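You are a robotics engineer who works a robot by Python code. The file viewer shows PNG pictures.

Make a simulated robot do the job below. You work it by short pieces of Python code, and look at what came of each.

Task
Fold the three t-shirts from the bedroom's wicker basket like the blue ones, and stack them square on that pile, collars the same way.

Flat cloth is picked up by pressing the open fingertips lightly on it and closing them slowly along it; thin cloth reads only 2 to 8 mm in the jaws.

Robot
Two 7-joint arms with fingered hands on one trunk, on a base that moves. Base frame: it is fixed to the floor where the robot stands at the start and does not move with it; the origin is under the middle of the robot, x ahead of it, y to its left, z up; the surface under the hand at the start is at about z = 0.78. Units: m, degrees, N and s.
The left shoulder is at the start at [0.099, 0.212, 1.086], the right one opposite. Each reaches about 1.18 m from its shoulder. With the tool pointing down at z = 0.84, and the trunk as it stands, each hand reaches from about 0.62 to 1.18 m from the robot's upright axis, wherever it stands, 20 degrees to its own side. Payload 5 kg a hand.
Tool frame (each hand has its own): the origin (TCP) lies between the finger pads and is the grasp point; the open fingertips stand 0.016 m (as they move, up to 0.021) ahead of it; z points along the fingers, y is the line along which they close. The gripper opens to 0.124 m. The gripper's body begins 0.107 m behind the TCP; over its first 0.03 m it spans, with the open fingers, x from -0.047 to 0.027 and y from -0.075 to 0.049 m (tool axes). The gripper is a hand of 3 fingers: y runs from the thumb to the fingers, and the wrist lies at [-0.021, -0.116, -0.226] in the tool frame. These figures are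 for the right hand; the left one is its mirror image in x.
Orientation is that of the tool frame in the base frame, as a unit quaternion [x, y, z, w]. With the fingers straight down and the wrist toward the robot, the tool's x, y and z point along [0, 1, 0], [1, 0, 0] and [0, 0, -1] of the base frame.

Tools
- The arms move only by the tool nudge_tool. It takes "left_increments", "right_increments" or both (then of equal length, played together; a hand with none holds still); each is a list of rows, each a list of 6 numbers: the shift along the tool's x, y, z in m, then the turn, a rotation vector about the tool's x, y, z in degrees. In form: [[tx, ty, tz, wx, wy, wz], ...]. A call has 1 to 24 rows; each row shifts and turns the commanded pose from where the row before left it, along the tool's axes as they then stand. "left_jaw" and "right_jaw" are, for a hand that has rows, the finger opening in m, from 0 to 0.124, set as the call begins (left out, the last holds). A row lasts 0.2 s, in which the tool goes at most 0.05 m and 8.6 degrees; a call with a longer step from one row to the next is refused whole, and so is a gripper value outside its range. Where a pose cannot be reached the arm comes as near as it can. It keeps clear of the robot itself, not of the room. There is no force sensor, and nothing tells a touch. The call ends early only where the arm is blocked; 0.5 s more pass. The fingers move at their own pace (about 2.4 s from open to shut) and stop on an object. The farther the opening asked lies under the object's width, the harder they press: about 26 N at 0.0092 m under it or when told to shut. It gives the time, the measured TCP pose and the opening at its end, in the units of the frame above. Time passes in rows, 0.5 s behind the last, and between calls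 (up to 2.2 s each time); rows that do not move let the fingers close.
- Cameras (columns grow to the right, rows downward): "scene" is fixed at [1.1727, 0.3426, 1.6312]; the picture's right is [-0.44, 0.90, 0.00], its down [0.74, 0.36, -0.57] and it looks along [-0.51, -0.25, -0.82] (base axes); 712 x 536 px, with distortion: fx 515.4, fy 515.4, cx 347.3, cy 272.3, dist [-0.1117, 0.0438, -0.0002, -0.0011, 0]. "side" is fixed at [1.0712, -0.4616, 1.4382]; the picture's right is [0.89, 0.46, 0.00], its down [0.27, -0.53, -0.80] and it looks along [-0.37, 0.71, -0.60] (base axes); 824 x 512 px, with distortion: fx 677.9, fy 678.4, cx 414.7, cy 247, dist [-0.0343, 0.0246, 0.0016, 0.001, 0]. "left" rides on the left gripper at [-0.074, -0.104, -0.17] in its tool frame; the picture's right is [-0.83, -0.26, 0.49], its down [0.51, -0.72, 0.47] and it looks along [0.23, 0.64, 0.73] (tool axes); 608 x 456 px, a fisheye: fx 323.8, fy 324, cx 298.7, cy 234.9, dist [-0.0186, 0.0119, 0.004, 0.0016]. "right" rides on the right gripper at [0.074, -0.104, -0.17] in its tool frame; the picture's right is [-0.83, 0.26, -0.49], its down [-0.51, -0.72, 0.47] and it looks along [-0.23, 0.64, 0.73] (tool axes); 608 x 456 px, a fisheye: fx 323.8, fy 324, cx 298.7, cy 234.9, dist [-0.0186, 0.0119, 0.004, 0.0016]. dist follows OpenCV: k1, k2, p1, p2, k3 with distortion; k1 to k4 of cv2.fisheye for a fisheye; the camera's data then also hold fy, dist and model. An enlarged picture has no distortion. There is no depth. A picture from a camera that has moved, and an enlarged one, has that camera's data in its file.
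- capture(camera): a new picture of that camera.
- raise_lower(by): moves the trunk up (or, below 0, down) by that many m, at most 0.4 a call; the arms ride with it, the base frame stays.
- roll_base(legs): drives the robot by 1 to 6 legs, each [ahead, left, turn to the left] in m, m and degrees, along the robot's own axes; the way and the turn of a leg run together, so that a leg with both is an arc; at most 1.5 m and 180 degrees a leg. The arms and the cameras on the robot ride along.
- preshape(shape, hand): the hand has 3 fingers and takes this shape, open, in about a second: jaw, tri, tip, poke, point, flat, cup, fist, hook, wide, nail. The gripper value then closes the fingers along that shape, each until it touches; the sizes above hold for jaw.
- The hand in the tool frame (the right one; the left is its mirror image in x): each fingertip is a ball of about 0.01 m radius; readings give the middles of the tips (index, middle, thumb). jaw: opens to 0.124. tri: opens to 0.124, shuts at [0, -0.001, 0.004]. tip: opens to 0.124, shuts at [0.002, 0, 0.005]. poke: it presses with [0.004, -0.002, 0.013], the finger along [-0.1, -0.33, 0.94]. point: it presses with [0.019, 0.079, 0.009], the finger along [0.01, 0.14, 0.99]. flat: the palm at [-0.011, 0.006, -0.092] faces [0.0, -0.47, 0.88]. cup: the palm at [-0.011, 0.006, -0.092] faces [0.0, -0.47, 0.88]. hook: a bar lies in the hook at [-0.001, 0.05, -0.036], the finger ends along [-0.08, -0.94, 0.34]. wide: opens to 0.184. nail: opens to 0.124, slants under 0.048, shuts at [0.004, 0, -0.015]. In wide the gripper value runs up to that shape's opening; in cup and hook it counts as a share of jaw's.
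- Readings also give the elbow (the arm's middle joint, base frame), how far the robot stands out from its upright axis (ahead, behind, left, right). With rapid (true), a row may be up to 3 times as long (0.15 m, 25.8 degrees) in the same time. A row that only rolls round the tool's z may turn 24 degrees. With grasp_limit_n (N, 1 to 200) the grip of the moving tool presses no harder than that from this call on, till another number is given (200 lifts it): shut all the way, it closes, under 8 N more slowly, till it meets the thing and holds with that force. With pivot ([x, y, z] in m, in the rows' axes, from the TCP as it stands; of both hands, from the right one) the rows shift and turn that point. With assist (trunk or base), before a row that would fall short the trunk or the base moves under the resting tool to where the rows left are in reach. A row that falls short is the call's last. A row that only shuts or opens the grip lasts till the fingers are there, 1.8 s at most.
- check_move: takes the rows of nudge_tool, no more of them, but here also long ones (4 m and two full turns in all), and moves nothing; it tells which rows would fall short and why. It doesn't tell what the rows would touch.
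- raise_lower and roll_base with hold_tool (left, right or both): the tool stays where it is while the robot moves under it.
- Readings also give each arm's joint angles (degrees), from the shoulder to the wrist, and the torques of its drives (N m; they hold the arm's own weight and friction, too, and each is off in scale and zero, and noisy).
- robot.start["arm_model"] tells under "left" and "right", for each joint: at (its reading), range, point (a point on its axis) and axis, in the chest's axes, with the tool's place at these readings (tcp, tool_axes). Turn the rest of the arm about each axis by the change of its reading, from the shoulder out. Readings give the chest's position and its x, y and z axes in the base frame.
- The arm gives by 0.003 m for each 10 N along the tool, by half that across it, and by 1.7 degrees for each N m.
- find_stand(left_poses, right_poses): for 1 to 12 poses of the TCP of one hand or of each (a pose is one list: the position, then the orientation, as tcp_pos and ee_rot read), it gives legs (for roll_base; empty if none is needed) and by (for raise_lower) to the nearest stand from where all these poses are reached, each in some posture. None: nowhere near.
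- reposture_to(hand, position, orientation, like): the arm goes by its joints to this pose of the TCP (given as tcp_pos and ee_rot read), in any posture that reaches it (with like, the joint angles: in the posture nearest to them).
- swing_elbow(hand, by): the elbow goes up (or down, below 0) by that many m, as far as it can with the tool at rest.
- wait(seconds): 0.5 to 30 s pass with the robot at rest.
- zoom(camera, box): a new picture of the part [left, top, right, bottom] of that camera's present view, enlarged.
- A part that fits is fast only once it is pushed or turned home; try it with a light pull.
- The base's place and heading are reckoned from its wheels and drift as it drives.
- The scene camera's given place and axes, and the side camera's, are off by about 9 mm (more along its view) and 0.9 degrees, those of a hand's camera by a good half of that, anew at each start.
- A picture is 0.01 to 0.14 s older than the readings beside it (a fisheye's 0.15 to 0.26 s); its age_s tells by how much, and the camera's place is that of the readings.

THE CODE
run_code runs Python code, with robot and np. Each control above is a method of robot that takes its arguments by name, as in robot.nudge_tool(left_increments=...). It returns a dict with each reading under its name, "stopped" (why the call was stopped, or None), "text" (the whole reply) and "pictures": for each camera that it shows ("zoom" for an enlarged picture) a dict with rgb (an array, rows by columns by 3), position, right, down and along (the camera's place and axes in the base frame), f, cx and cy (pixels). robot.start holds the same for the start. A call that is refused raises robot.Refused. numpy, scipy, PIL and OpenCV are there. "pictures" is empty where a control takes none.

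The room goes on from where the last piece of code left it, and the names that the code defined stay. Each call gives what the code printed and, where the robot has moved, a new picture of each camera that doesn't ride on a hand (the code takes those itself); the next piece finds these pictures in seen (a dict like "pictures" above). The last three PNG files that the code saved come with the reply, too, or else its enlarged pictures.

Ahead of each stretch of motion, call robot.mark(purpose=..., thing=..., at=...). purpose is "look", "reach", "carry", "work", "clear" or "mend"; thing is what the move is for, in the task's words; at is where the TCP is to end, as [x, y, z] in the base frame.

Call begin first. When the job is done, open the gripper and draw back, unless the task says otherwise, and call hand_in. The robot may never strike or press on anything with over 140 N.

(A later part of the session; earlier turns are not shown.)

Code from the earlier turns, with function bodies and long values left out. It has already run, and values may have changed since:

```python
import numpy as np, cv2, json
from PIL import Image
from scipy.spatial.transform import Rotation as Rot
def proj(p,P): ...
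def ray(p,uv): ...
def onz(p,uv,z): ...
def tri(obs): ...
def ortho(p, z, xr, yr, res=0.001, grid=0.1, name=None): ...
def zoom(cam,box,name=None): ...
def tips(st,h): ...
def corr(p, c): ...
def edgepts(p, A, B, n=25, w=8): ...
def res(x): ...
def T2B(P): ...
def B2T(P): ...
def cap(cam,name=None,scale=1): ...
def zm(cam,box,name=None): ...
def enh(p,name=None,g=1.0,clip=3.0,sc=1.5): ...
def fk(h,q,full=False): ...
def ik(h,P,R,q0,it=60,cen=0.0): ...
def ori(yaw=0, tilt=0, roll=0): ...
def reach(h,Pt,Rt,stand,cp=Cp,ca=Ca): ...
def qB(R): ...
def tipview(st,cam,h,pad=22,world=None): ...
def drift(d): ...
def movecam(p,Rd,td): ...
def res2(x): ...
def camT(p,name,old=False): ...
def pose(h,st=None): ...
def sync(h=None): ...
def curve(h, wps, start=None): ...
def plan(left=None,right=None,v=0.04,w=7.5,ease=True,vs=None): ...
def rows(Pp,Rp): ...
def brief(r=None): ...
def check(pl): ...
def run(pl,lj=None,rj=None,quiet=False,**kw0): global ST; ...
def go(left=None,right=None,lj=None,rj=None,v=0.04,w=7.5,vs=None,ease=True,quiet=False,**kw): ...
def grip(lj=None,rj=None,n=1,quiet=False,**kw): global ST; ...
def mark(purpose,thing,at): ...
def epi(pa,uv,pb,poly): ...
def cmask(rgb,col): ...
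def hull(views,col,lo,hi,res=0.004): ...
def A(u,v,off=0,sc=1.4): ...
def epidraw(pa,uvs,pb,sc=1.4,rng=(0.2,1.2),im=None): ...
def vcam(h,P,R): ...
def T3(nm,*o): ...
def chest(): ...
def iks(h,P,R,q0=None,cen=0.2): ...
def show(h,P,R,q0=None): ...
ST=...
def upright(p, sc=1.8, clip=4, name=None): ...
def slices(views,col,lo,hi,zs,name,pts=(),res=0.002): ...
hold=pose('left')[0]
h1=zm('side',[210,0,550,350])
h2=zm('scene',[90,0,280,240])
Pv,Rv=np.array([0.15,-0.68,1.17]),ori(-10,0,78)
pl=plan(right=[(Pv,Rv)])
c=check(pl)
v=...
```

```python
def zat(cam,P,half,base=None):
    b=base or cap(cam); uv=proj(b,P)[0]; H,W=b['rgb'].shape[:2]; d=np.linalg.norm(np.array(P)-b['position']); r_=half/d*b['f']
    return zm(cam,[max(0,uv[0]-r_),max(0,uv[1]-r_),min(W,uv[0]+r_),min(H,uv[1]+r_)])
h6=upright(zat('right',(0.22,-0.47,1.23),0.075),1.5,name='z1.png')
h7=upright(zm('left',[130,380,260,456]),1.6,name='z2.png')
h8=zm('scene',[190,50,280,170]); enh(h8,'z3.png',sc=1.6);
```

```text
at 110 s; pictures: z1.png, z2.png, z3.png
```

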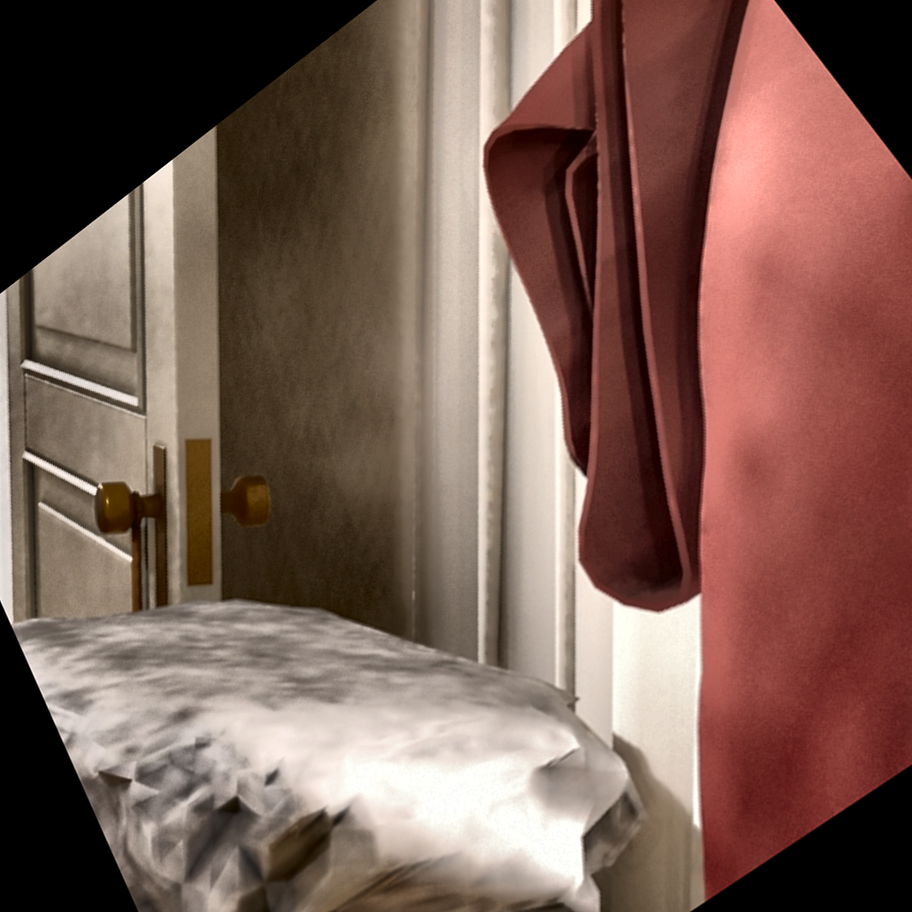

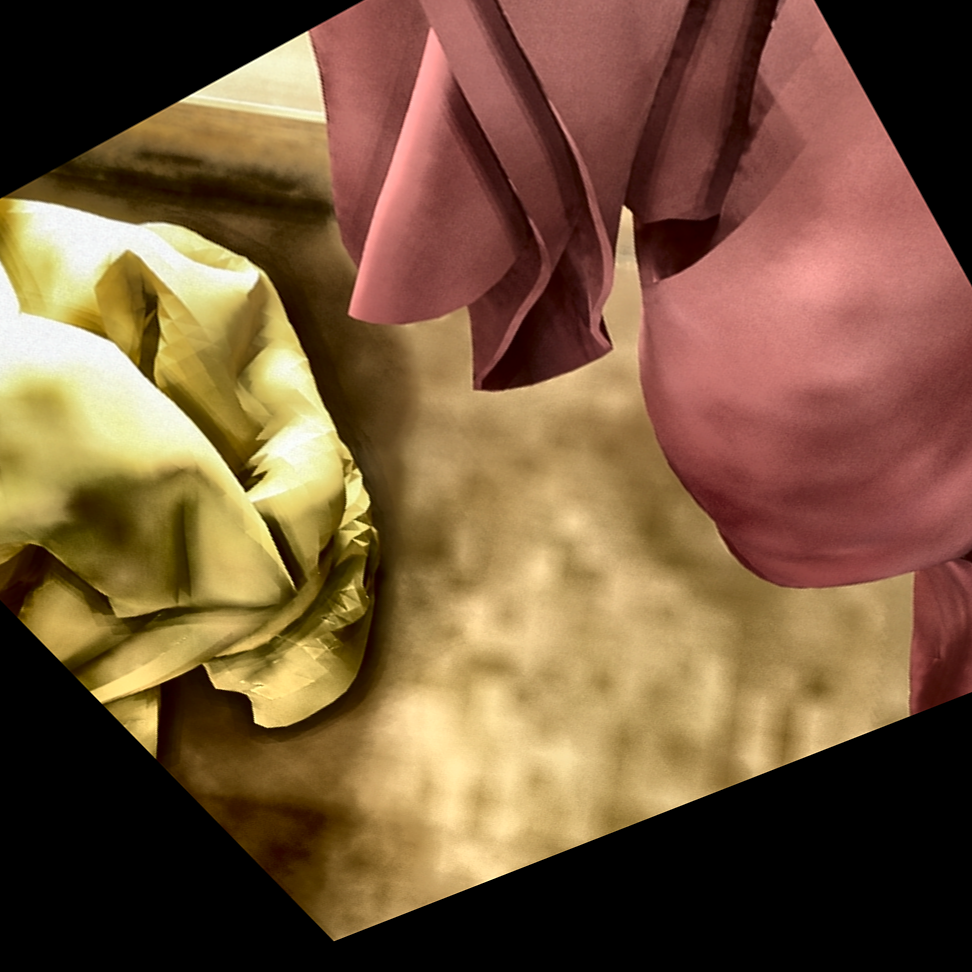

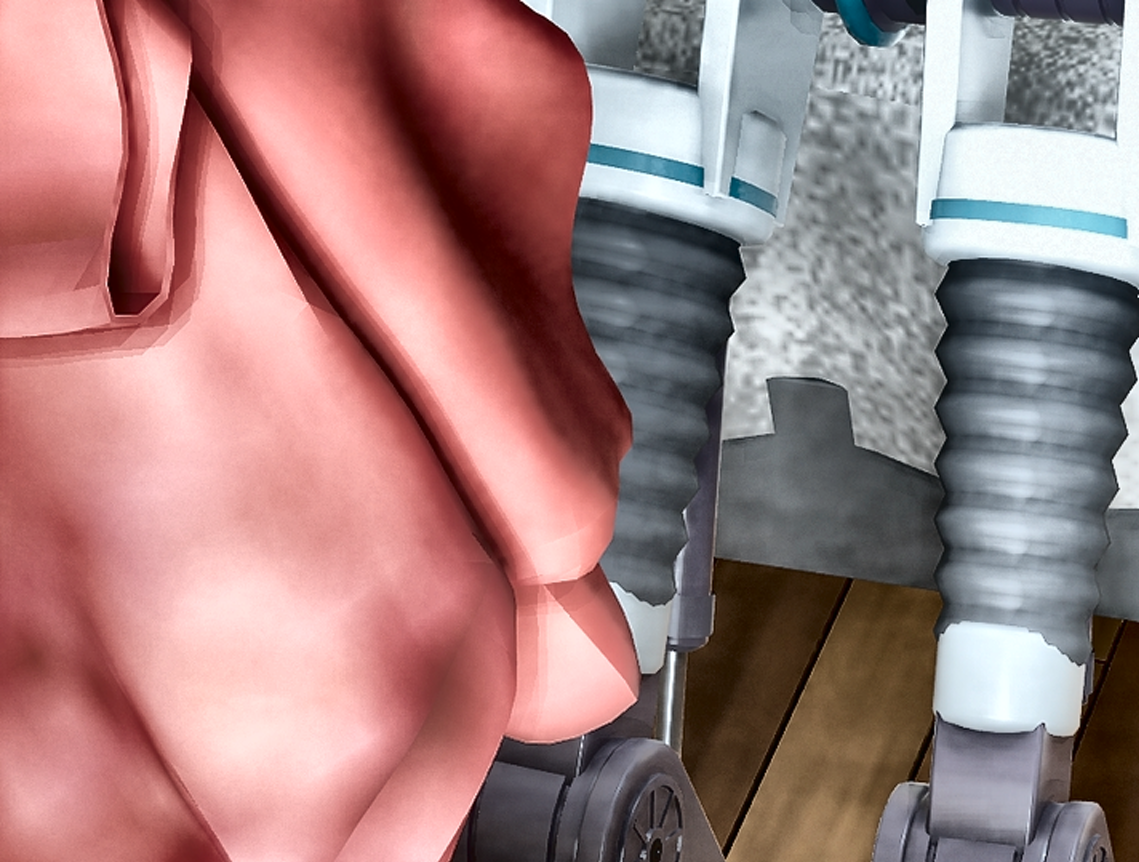

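```python
T3('B a',(h6,(585,570)),(h7,(478,388)))
T3('B a2',(h6,(660,608)),(h7,(478,388)))
T3('B b',(h6,(660,608)),(h7,(610,347)))
T3('B b2',(h6,(695,590)),(h7,(610,347)))
T3('B scene',(h6,(585,570)),(h7,(478,388)),(h8,(638/1.6,695/1.6)))
T3('S2 tip',(h6,(580,470)),(h7,(352,315)))
T3('S2 tip',(h8,(632/1.6,430/1.6)),(h7,(352,315)))
T3('S2 under',(h6,(487,150)),(h8,(590/1.6,80/1.6)))
c_l=[(430,30),(500,170),(548,250),(520,320),(480,385)]; c_r=[(500,0),(560,115),(605,220),(610,290),(600,325),(610,347)]
for uv in [(598,100),(598,250),(592,400),(585,520),(585,570)]: print('left edge',uv,epi(h6,uv,h7,c_l)[0].round(3))
for uv in [(625,100),(640,250),(660,400),(680,520),(688,580)]: print('right edge',uv,epi(h6,uv,h7,c_r)[0].round(3))
vv=[v,cap('left'),cap('scene'),cap('side')]
slices(vv,'red',(0.15,-0.62),(0.40,-0.38),(1.18,1.21,1.24),'z1.png')
```

```text
B a [ 0.218 -0.491  1.219] [0.0006, 0.0006] d=0.179
B a2 [ 0.225 -0.493  1.211] [0.0061, 0.0061] d=0.185
B b [ 0.225 -0.508  1.215] [0.0026, 0.0026] d=0.181
B b2 [ 0.227 -0.509  1.218] [0.0005, 0.0005] d=0.178
B scene [ 0.232 -0.477  1.198] [0.0184, 0.0148, 0.0195] d=0.197
S2 tip [ 0.224 -0.473  1.233] [0.0033, 0.0033] d=0.166
S2 tip [ 0.223 -0.47   1.227] [0.0003, 0.0003] d=0.172
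S2 under [ 0.212 -0.47   1.288] [0.0011, 0.0011] d=0.121
left edge (598, 100) [ 0.216 -0.497  1.297]
left edge (598, 250) [ 0.216 -0.498  1.273]
left edge (592, 400) [ 0.217 -0.495  1.248]
left edge (585, 520) [ 0.217 -0.492  1.228]
left edge (585, 570) [ 0.218 -0.491  1.219]
right edge (625, 100) [ 0.216 -0.506  1.296]
right edge (640, 250) [ 0.218 -0.507  1.273]
right edge (660, 400) [ 0.222 -0.507  1.249]
right edge (680, 520) [ 0.226 -0.507  1.229]
right edge (688, 580) [ 0.227 -0.509  1.219]
at 110 s; pictures: z1.png
```

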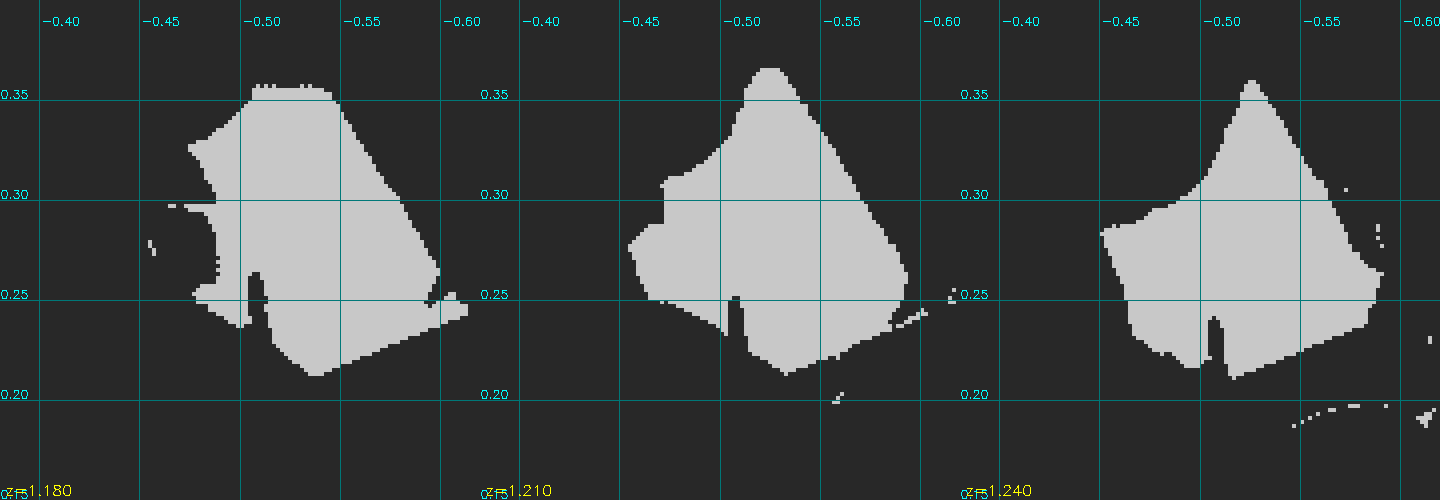

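```python
Ln=np.array([0.37,-0.58,1.42]); Rr=Rot.from_euler('z',40,degrees=True)
Bn=Ln+Rr.apply(np.array([0.238,-0.499,1.231])-hold); print(Bn)
Rg=ori(-50,0,112); zt_=Rg.apply([0,0,1])
show('right',Bn,Rg); show('right',Bn-0.08*zt_,Rg); show('left',Ln,ori(85,0,-55))
pl=plan(left=[(Ln,ori(85,0,-55))],right=[(Bn-0.085*zt_,Rg)],v=0.025,w=5); c=check(pl)
c2=check(plan(left=[(Ln,ori(85,0,-55)),(None,None)],right=[(Bn-0.085*zt_,Rg),(Bn,Rg)]))
if 'every row' in c['text'] and 'every row' in c2['text']:
    mark('reach','right hem corner of the red t-shirt',Bn)
    run(pl,rj=0.026)
```

```text
[ 0.34589241 -0.60107792  1.2609    ]
right [ 0.35 -0.6   1.26] e=0.0002 [ 68  -9 -33 104 -46 -48 142] el [-0.11 -0.86  0.85] wr [ 0.12 -0.64  1.16]
right [ 0.29 -0.65  1.23] e=0.0002 [ 59  -6 -32 115 -44 -48 138] el [-0.16 -0.89  0.8 ] wr [ 0.06 -0.69  1.13]
left [ 0.37 -0.58  1.42] e=0.0000 [ 139   31  -75   93   40 -114  142] el [-0.02 -0.32  1.35] wr [ 0.16 -0.68  1.53]
check: every row is in reach
left fingertips at the last pose, as now bent (base frame): [[0.926, -0.055, 1.425], [0.911, -0.059, 1.403], [0.922, -0.073, 1.417]]
right fingertips at the last pose, as now bent (base frame): [[0.881, -0.17, 1.239], [0.886, -0.162, 1.215], [0.825, -0.127, 1.23]]
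check: every row is in reach
left fingertips at the last pose, as now bent (base frame): [[0.926, -0.055, 1.425], [0.911, -0.059, 1.403], [0.922, -0.073, 1.417]]
right fingertips at the last pose, as now bent (base frame): [[0.928, -0.107, 1.27], [0.933, -0.099, 1.247], [0.872, -0.064, 1.261]]
t=113.0 stop=None
 left p=[ 0.3697 -0.5797  1.4193] err=[-0.3  0.3 -0.7] 0.4deg open=0.0000 q=[ 136   31  -71   93   37 -115  140] el=[-0.01 -0.32  1.33]
 right p=[ 0.2839 -0.6517  1.2297] err=[-1.6  0.   0.6] 0.1deg open=0.0242 q=[ 70   9 -46 116 -43 -62 156] el=[-0.09 -1.01  0.86]
at 113 s; pictures: scene, side
```

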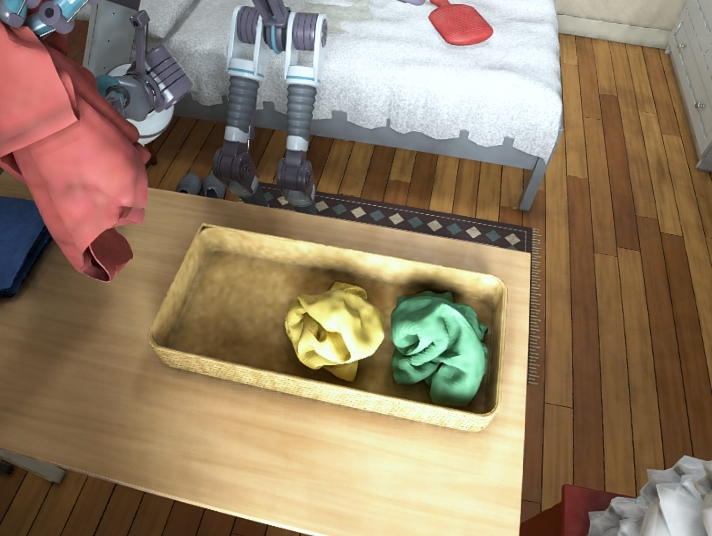

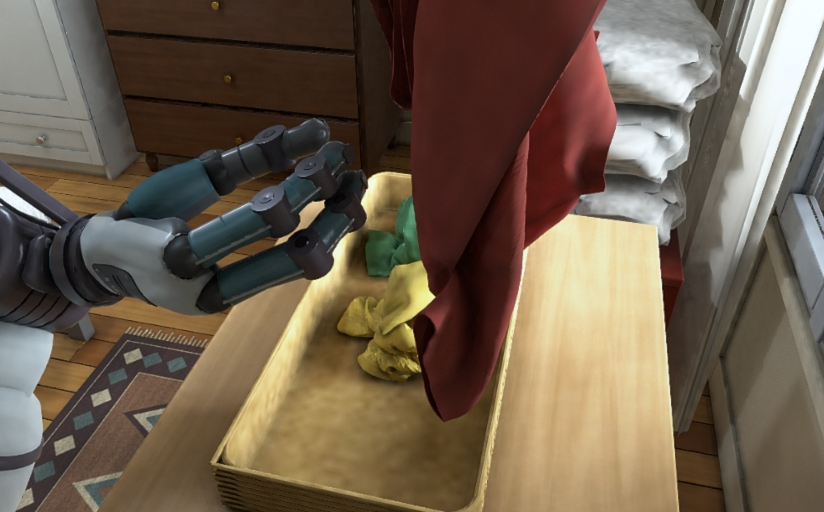

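```python
hold=pose('left')[0]
h6=upright(zat('right',Bn,0.07),1.5); h7=upright(zat('left',Bn,0.07),1.5)
for p in (h6,h7):
    u=proj(p,Bn)[0]; cv2.circle(p['rgb'],(int(u[0]),int(u[1])),5,(0,255,0),1)
Image.fromarray(h6['rgb']).save('z1.png');Image.fromarray(h7['rgb']).save('z2.png')
```

```text
at 115 s; pictures: z1.png, z2.png
```

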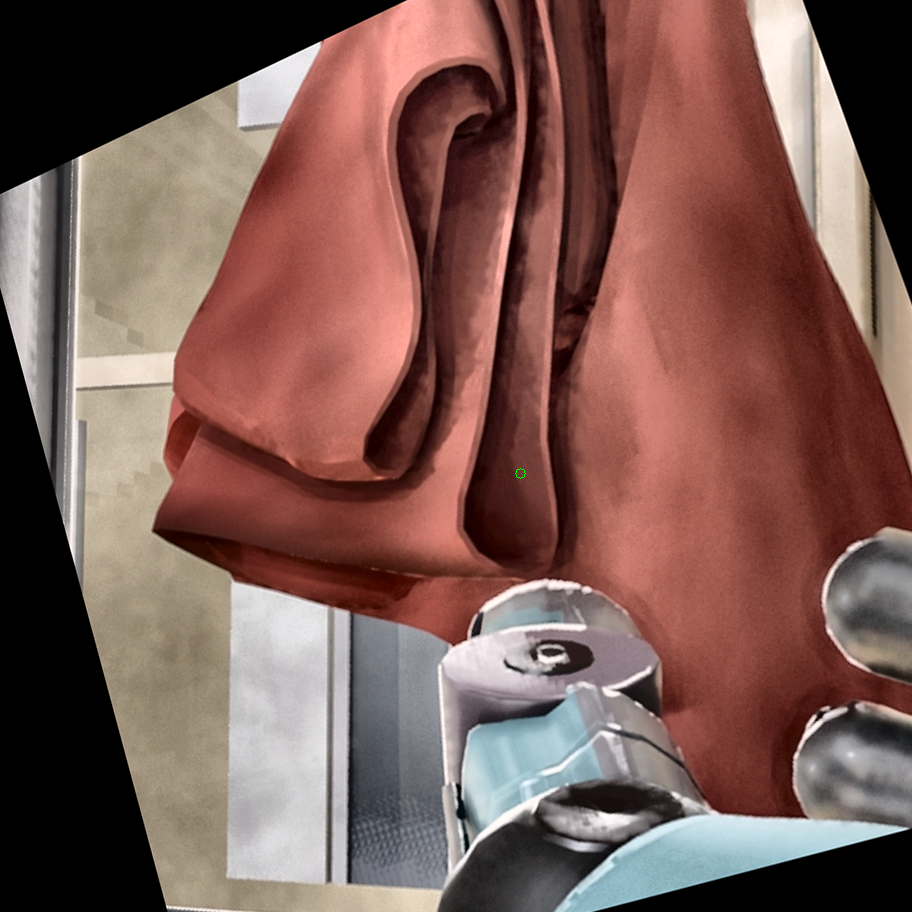

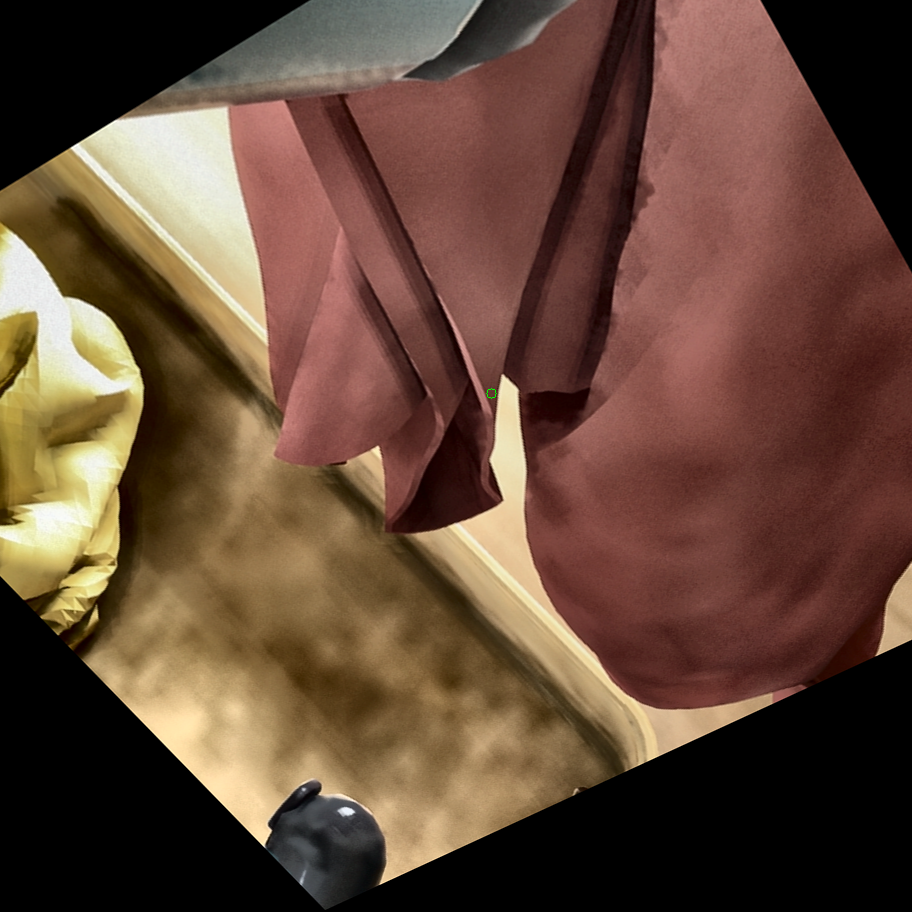

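```python
def frame(z,y):
    z=np.array(z,float); z/=np.linalg.norm(z); y=np.array(y,float); y-=z*(y@z); y/=np.linalg.norm(y)
    return Rot.from_matrix(np.stack([np.cross(y,z),y,z],1))
def hd(h,p=0): h,p=np.radians([h,p]); return np.array([np.cos(h)*np.cos(p),np.sin(h)*np.cos(p),np.sin(p)])
Bl=T3('B left',(h6,(468,545)),(h7,(388,530))); Br=T3('B right',(h6,(552,562)),(h7,(500,498)))
T3('S2 tip',(h6,(368,462)),(h7,(276,458)))
cS=cap('scene'); k=zat('scene',Bn,0.06,cS); enh(k,'z3.png',sc=1.3)
Image.fromarray(epidraw(h6,[(155,530),(390,478),(520,578)],k,sc=1.3)).save('z3.png')
Rg=frame(hd(52,20),hd(-38,22)); u=hd(-38); G=(Bl+Br)/2+0.017*hd(60)+[0,0,0.013]; print(G)
show('right',G,Rg)
def drawtips(p,P,R,op,col=(0,255,0)):
    im=p['rgb']
    for t in ([0.009,op/2+0.01,0.005],[-0.016,op/2+0.01,0.005],[0,-op/2-0.01,0.004]):
        X=P+R.apply(t); uv=proj(p,X)[0]; cv2.circle(im,(int(uv[0]),int(uv[1])),int(0.01*p['f']/((X-p['position'])@p['along'])),col,1)
for p in (h6,h7): drawtips(p,G,Rg,0.026)
Image.fromarray(h6['rgb']).save('z1.png');Image.fromarray(h7['rgb']).save('z2.png')
```

```text
B left [ 0.318 -0.603  1.247] [0.0007, 0.0007] d=0.181
B right [ 0.337 -0.611  1.245] [0.0015, 0.0015] d=0.180
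S2 tip [ 0.312 -0.586  1.261] [0.0019, 0.0019] d=0.169
[ 0.33606107 -0.59219983  1.25934214]
right [ 0.34 -0.59  1.26] e=0.0002 [ 65  -7 -30 103 -44 -28 130] el [-0.12 -0.89  0.83] wr [ 0.14 -0.68  1.13]
at 115 s; pictures: z3.png, z1.png, z2.png
```

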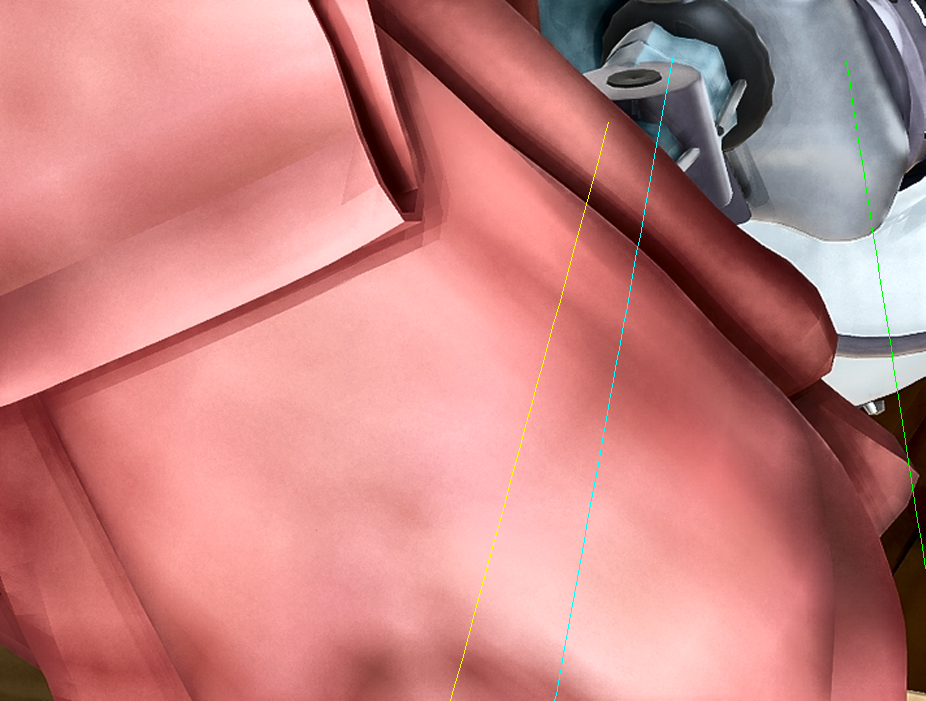

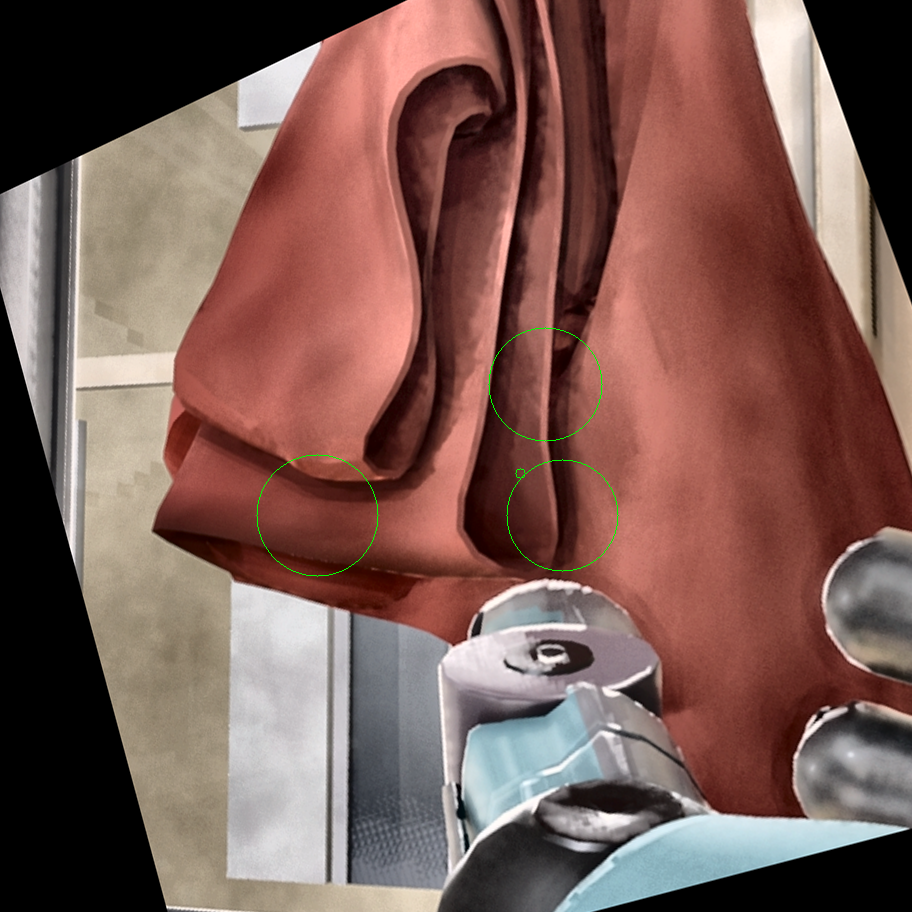

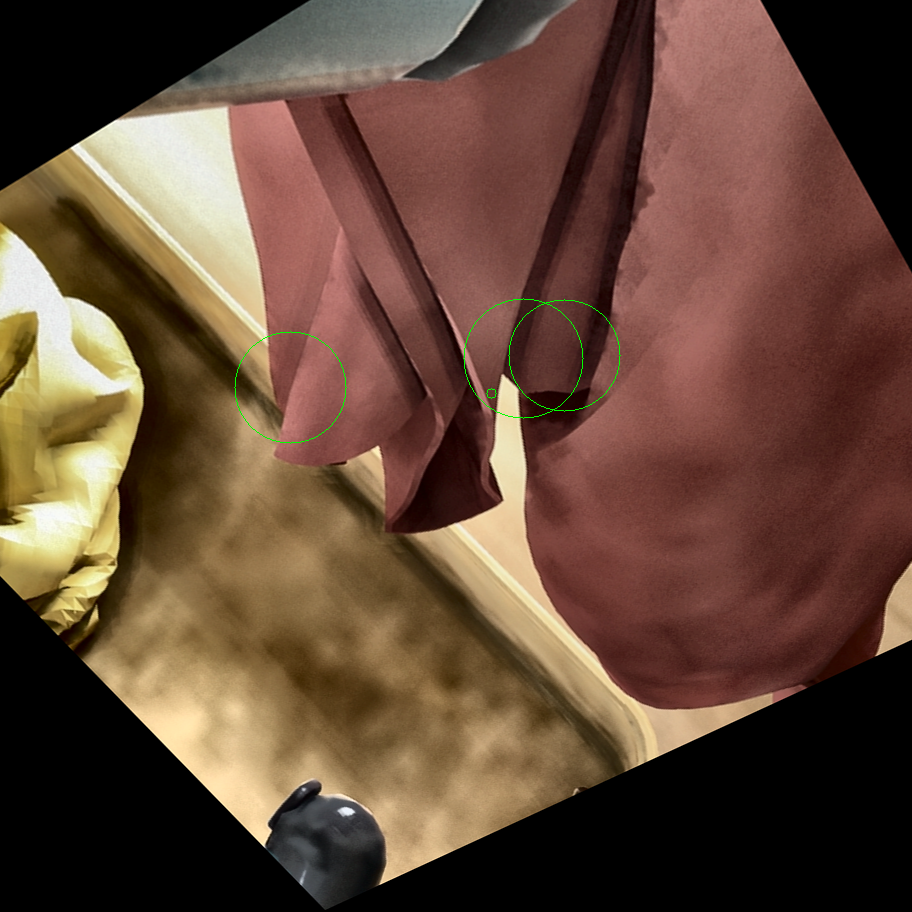

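```python
ez=np.array([0,0,1.]); fw=hd(52)
pl=plan(right=[(G-0.026*u-0.047*ez-0.02*fw,Rg),(G-0.02*u-0.047*ez,Rg),(G+0.009*u-0.04*ez,Rg),(G+0.004*u,Rg)],vs=[0.02,0.015,0.012,0.012],w=6); c=check(pl)
if 'every row' in c['text']:
    run(pl)
    h6=upright(zat('right',G,0.05),1.5,name='z1.png'); h7=upright(zat('left',G,0.06),1.5,name='z2.png')
```

```text
check: every row is in reach
right fingertips at the last pose, as now bent (base frame): [[0.907, -0.09, 1.276], [0.918, -0.087, 1.255], [0.873, -0.066, 1.252]]
t=118.3 stop=None
 left p=[ 0.3699 -0.5797  1.4196] err=[-0.1  0.3 -0.4] 0.4deg open=0.0000 q=[ 136   31  -71   93   37 -115  140] el=[-0.01 -0.32  1.33]
 right p=[ 0.3404 -0.594   1.2581] err=[ 1.2  0.7 -1.2] 0.4deg open=0.0239 q=[ 80  11 -50 102 -49 -47 158] el=[-0.04 -1.03  0.91]
at 121 s; pictures: scene, side, z1.png, z2.png
```

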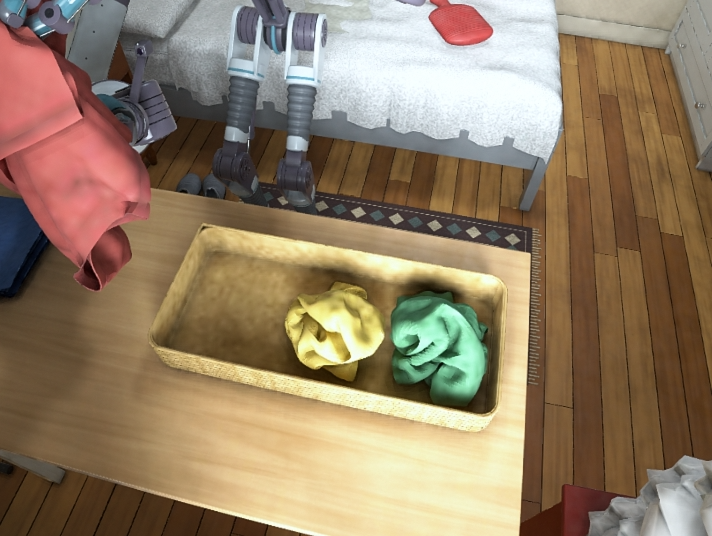

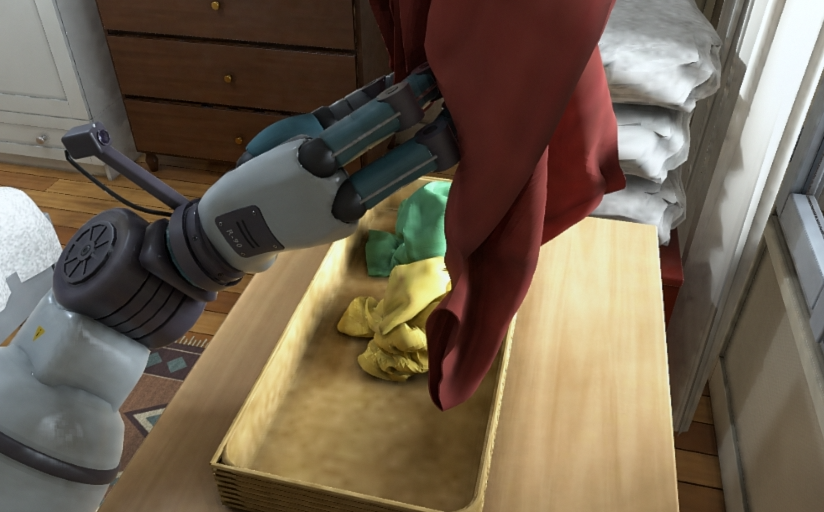

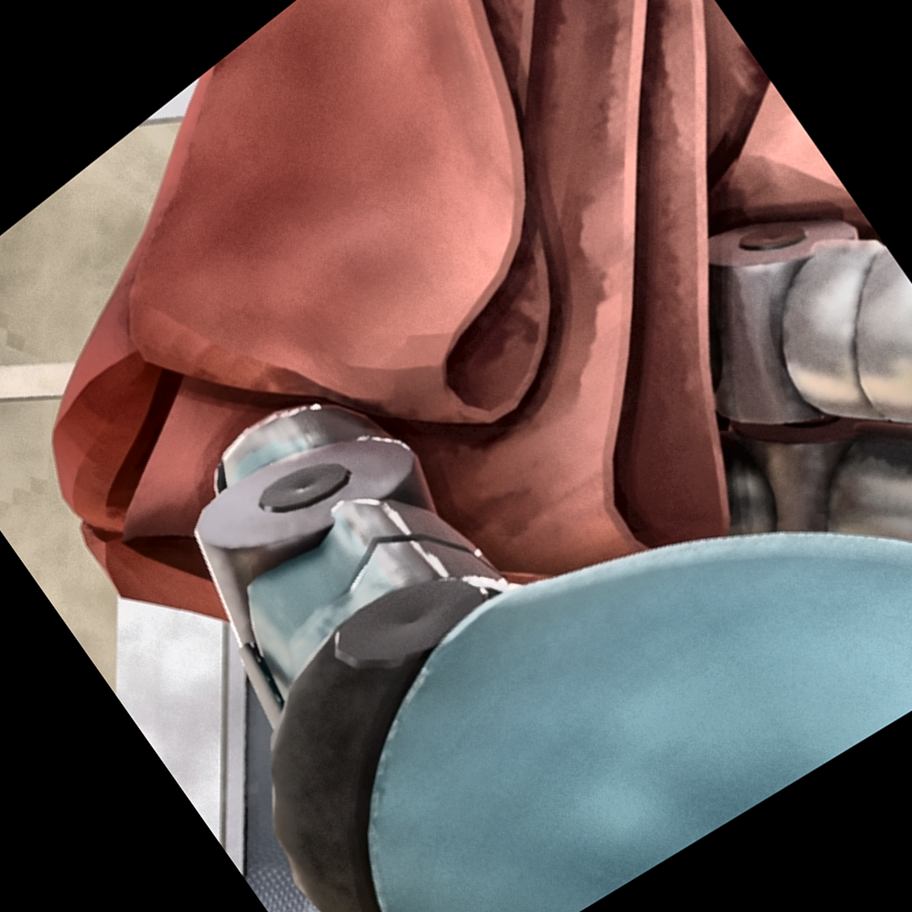

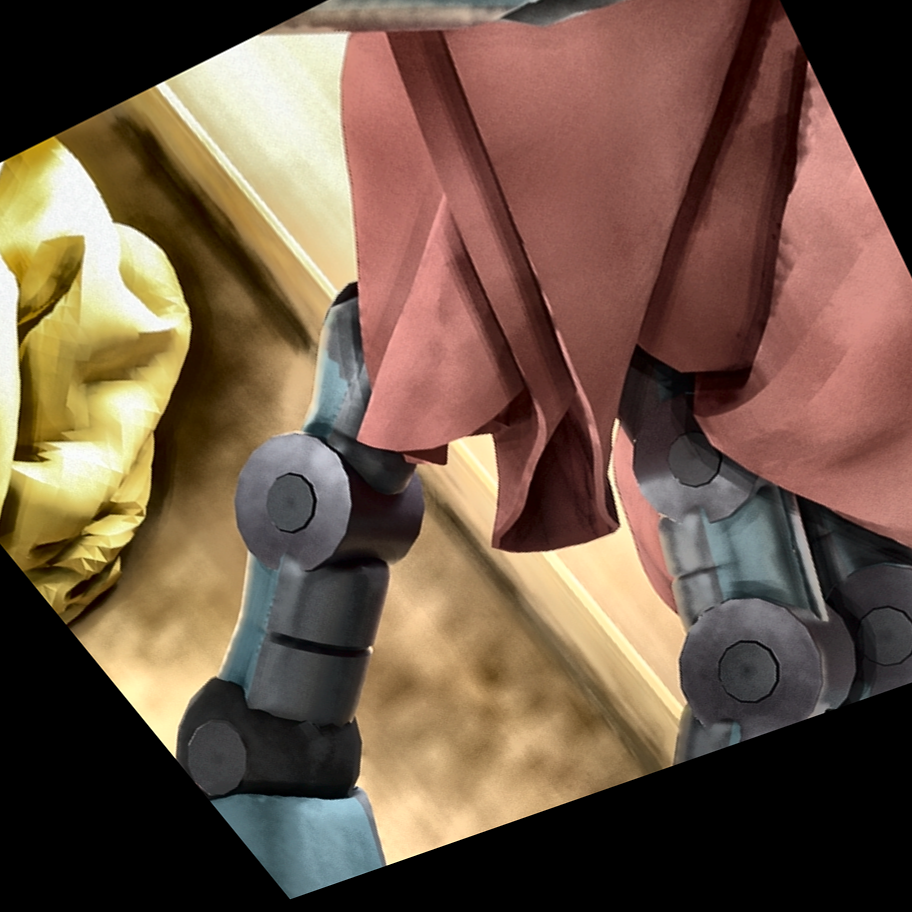

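```python
grip(rj=0.0,n=3,grasp_limit_n=9); print(ST['right_fingertips'])
h6=upright(zat('right',G,0.05),1.3,name='z1.png'); h7=upright(zat('left',G,0.06),1.3,name='z2.png')
```

```text
t=121.9 stop=None
 left p=[ 0.3699 -0.5796  1.4195] err=[-0.1  0.4 -0.5] 0.4deg open=0.0000 q=[ 136   31  -71   93   37 -115  140] el=[-0.01 -0.32  1.33]
 right p=[ 0.3403 -0.5939  1.2581] err=[ 1.1  0.8 -1.2] 0.4deg open=0.0000 q=[ 80  11 -50 102 -49 -46 158] el=[-0.04 -1.03  0.91]
[[0.0091, 0.0085, 0.006], [-0.0149, 0.0092, 0.0049], [0.0003, -0.0125, 0.0053]]
at 124 s; pictures: scene, side, z1.png, z2.png
```

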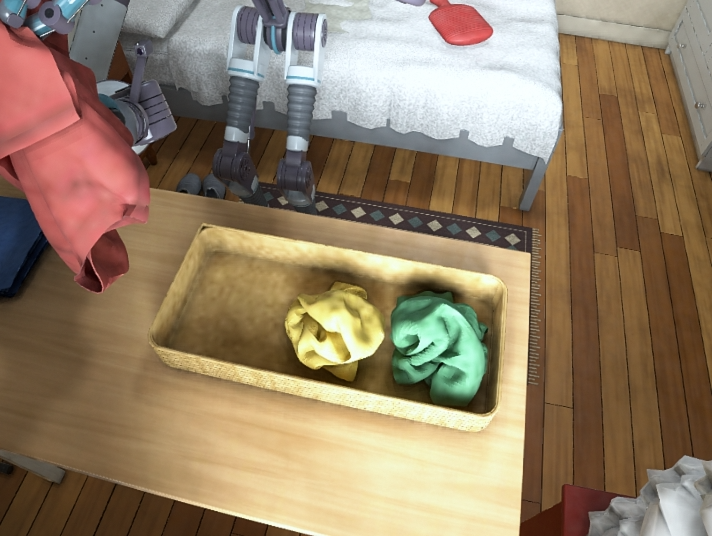

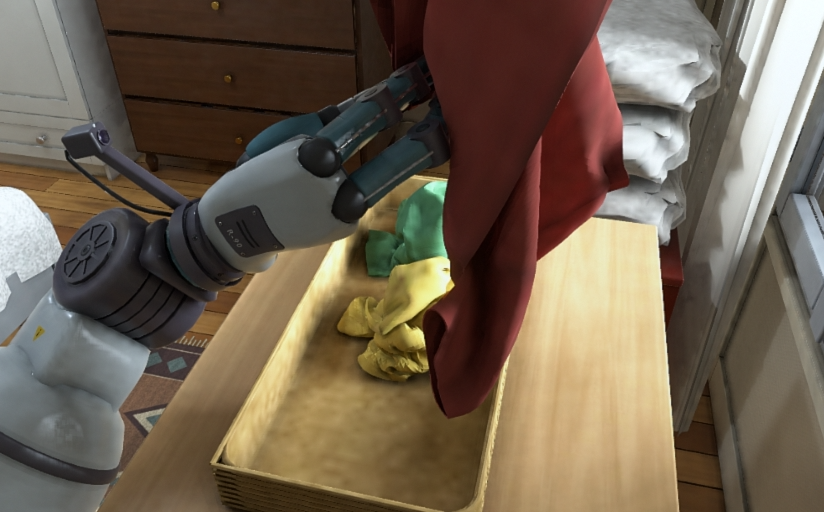

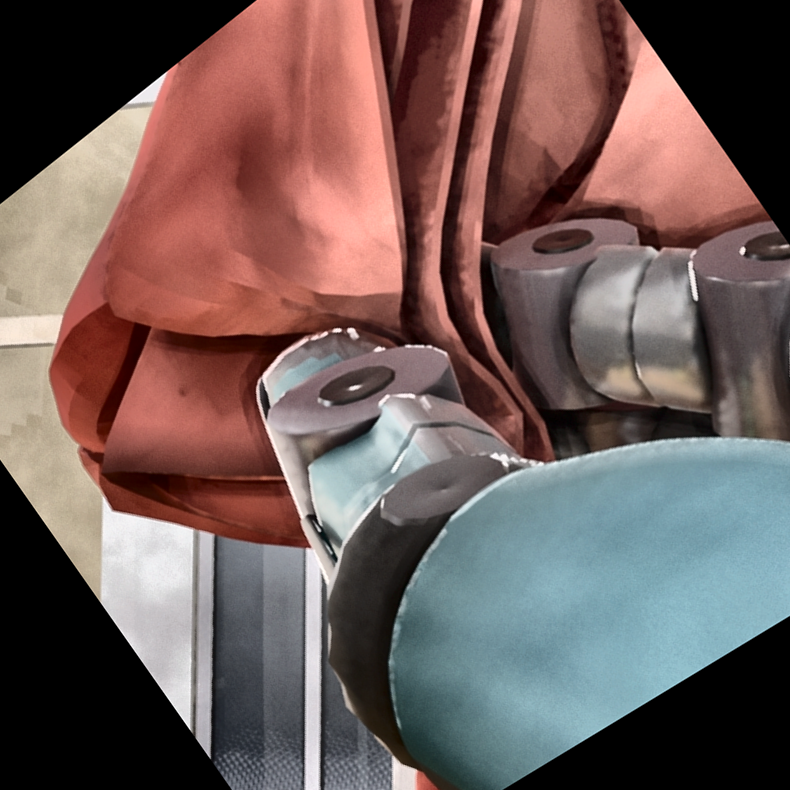

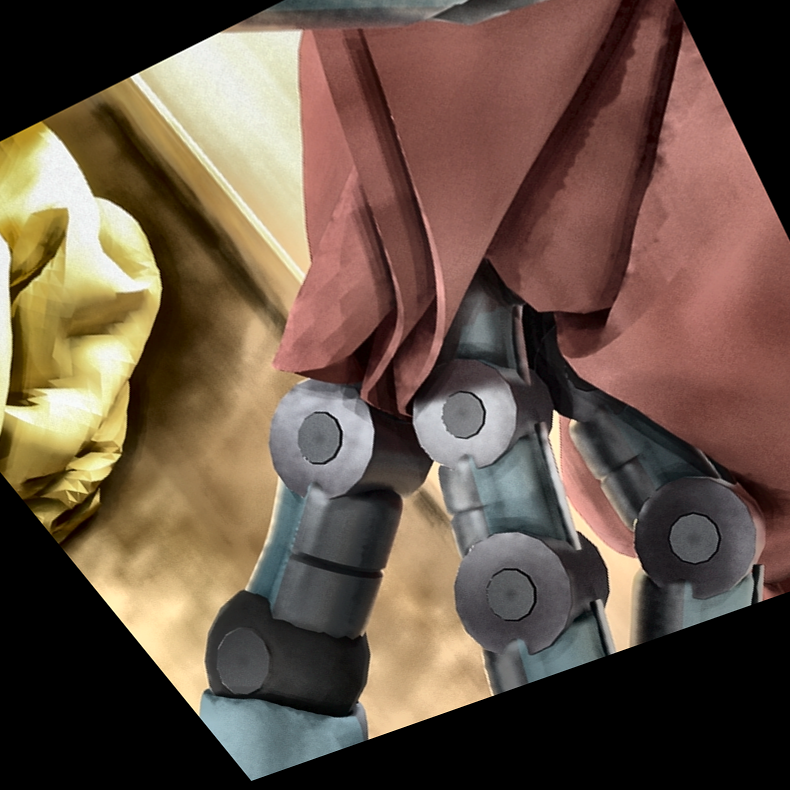

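```python
pl=plan(right=[((0.30,-0.66,1.29),ori(-25,0,95)),((0.27,-0.70,1.38),ori(0,0,75))],left=[((0.345,-0.565,1.39),ori(60,0,-55)),((0.28,-0.545,1.36),ori(25,0,-55))],v=0.025,w=5.5); c=check(pl)
if 'every row' in c['text']:
    mark('work','red t-shirt: shake it out',(0.27,-0.70,1.38))
    run(pl)
    h6=upright(zat('right',pose('right')[0]+[0,0.05,-0.03],0.12),1.5,name='z1.png'); h7=upright(zat('left',pose('right')[0]+[0,0.05,-0.03],0.14),1.5,name='z2.png')
```

```text
check: every row is in reach
left fingertips at the last pose, as now bent (base frame): [[0.83, -0.053, 1.365], [0.82, -0.042, 1.343], [0.812, -0.058, 1.357]]
right fingertips at the last pose, as now bent (base frame): [[0.851, -0.192, 1.386], [0.852, -0.198, 1.363], [0.834, -0.199, 1.378]]
t=127.7 stop=None
 left p=[ 0.2802 -0.5446  1.36  ] err=[0.2 0.4 0. ] 0.2deg open=0.0000 q=[122  60 -56 109  74 -67  96] el=[-0.15 -0.14  1.23]
 right p=[ 0.2698 -0.6975  1.3795] err=[-0.2  2.5 -0.5] 0.5deg open=0.0000 q=[117  41 -57 105  77 -44  97] el=[-0.04 -1.25  1.19]
at 129 s; pictures: scene, side, z1.png, z2.png
```

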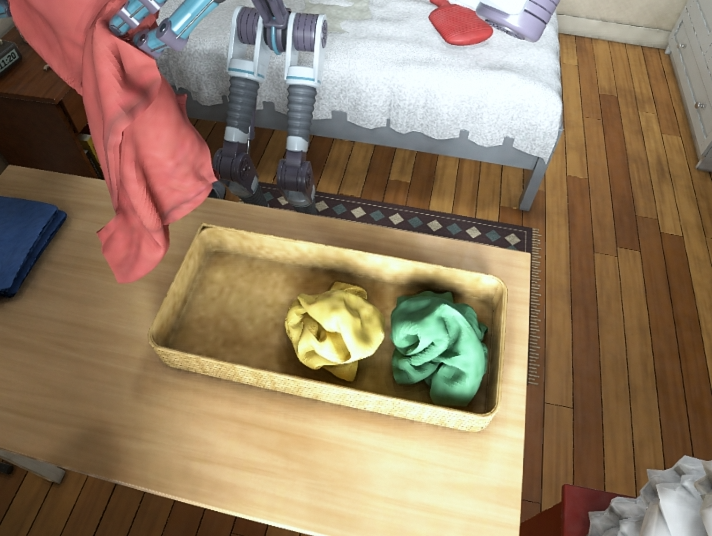

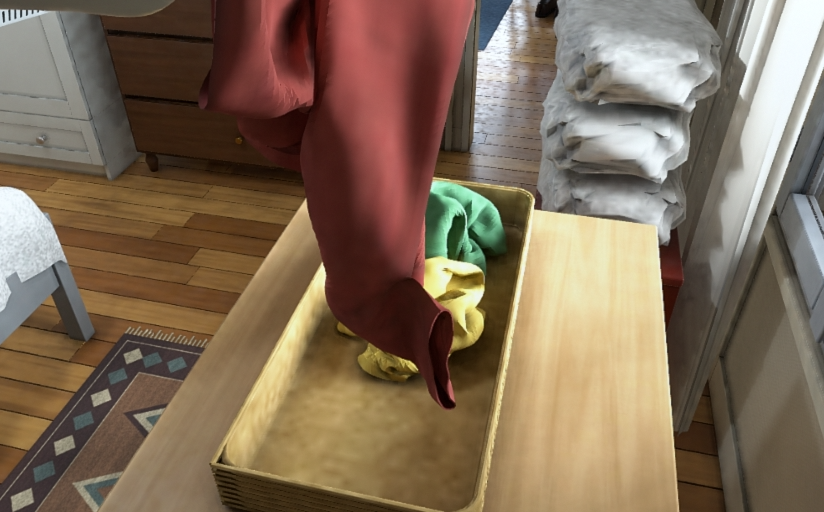

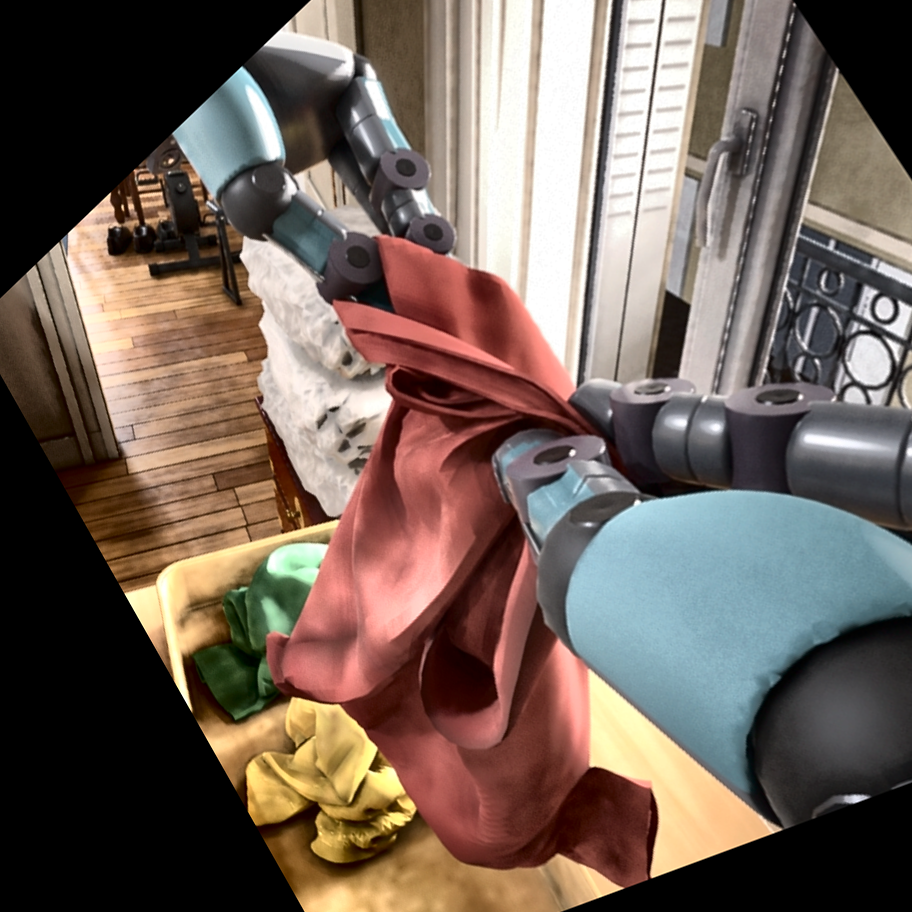

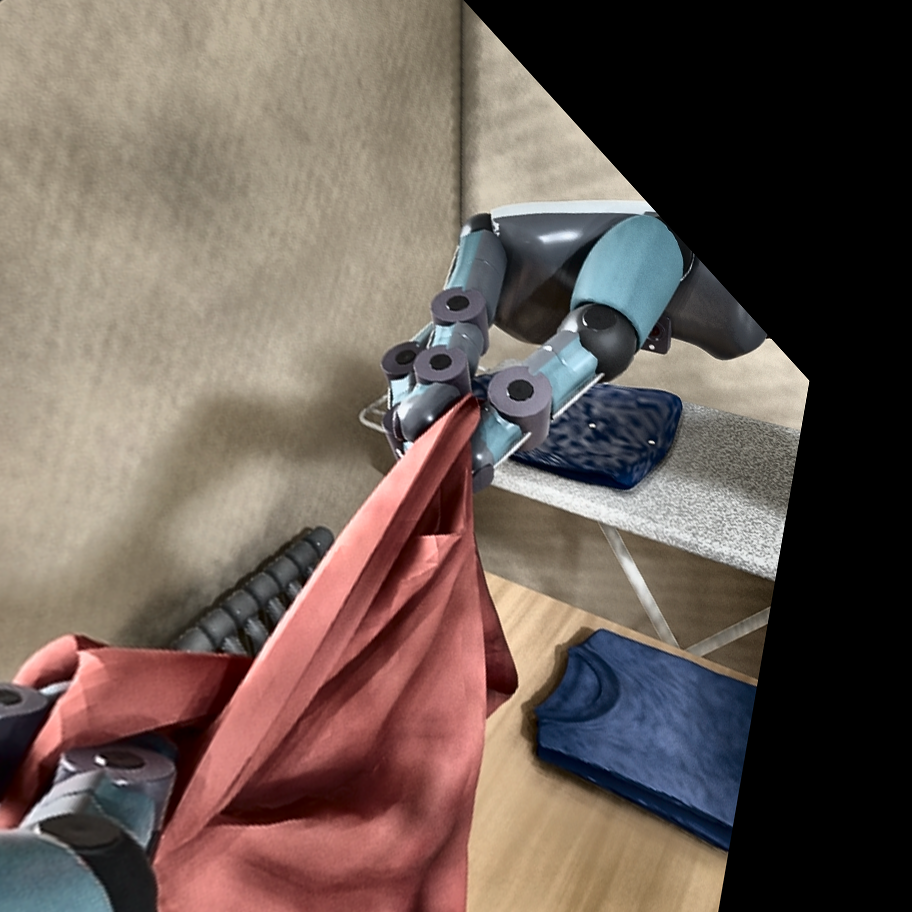

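```python
h6=upright(zat('right',pose('right')[0]+[0,0.02,0],0.04),1.5,name='z1.png'); h7=upright(zat('left',pose('right')[0]+[0,0.02,-0.01],0.05),1.5,name='z2.png')
```

```text
at 129 s; pictures: z1.png, z2.png
```

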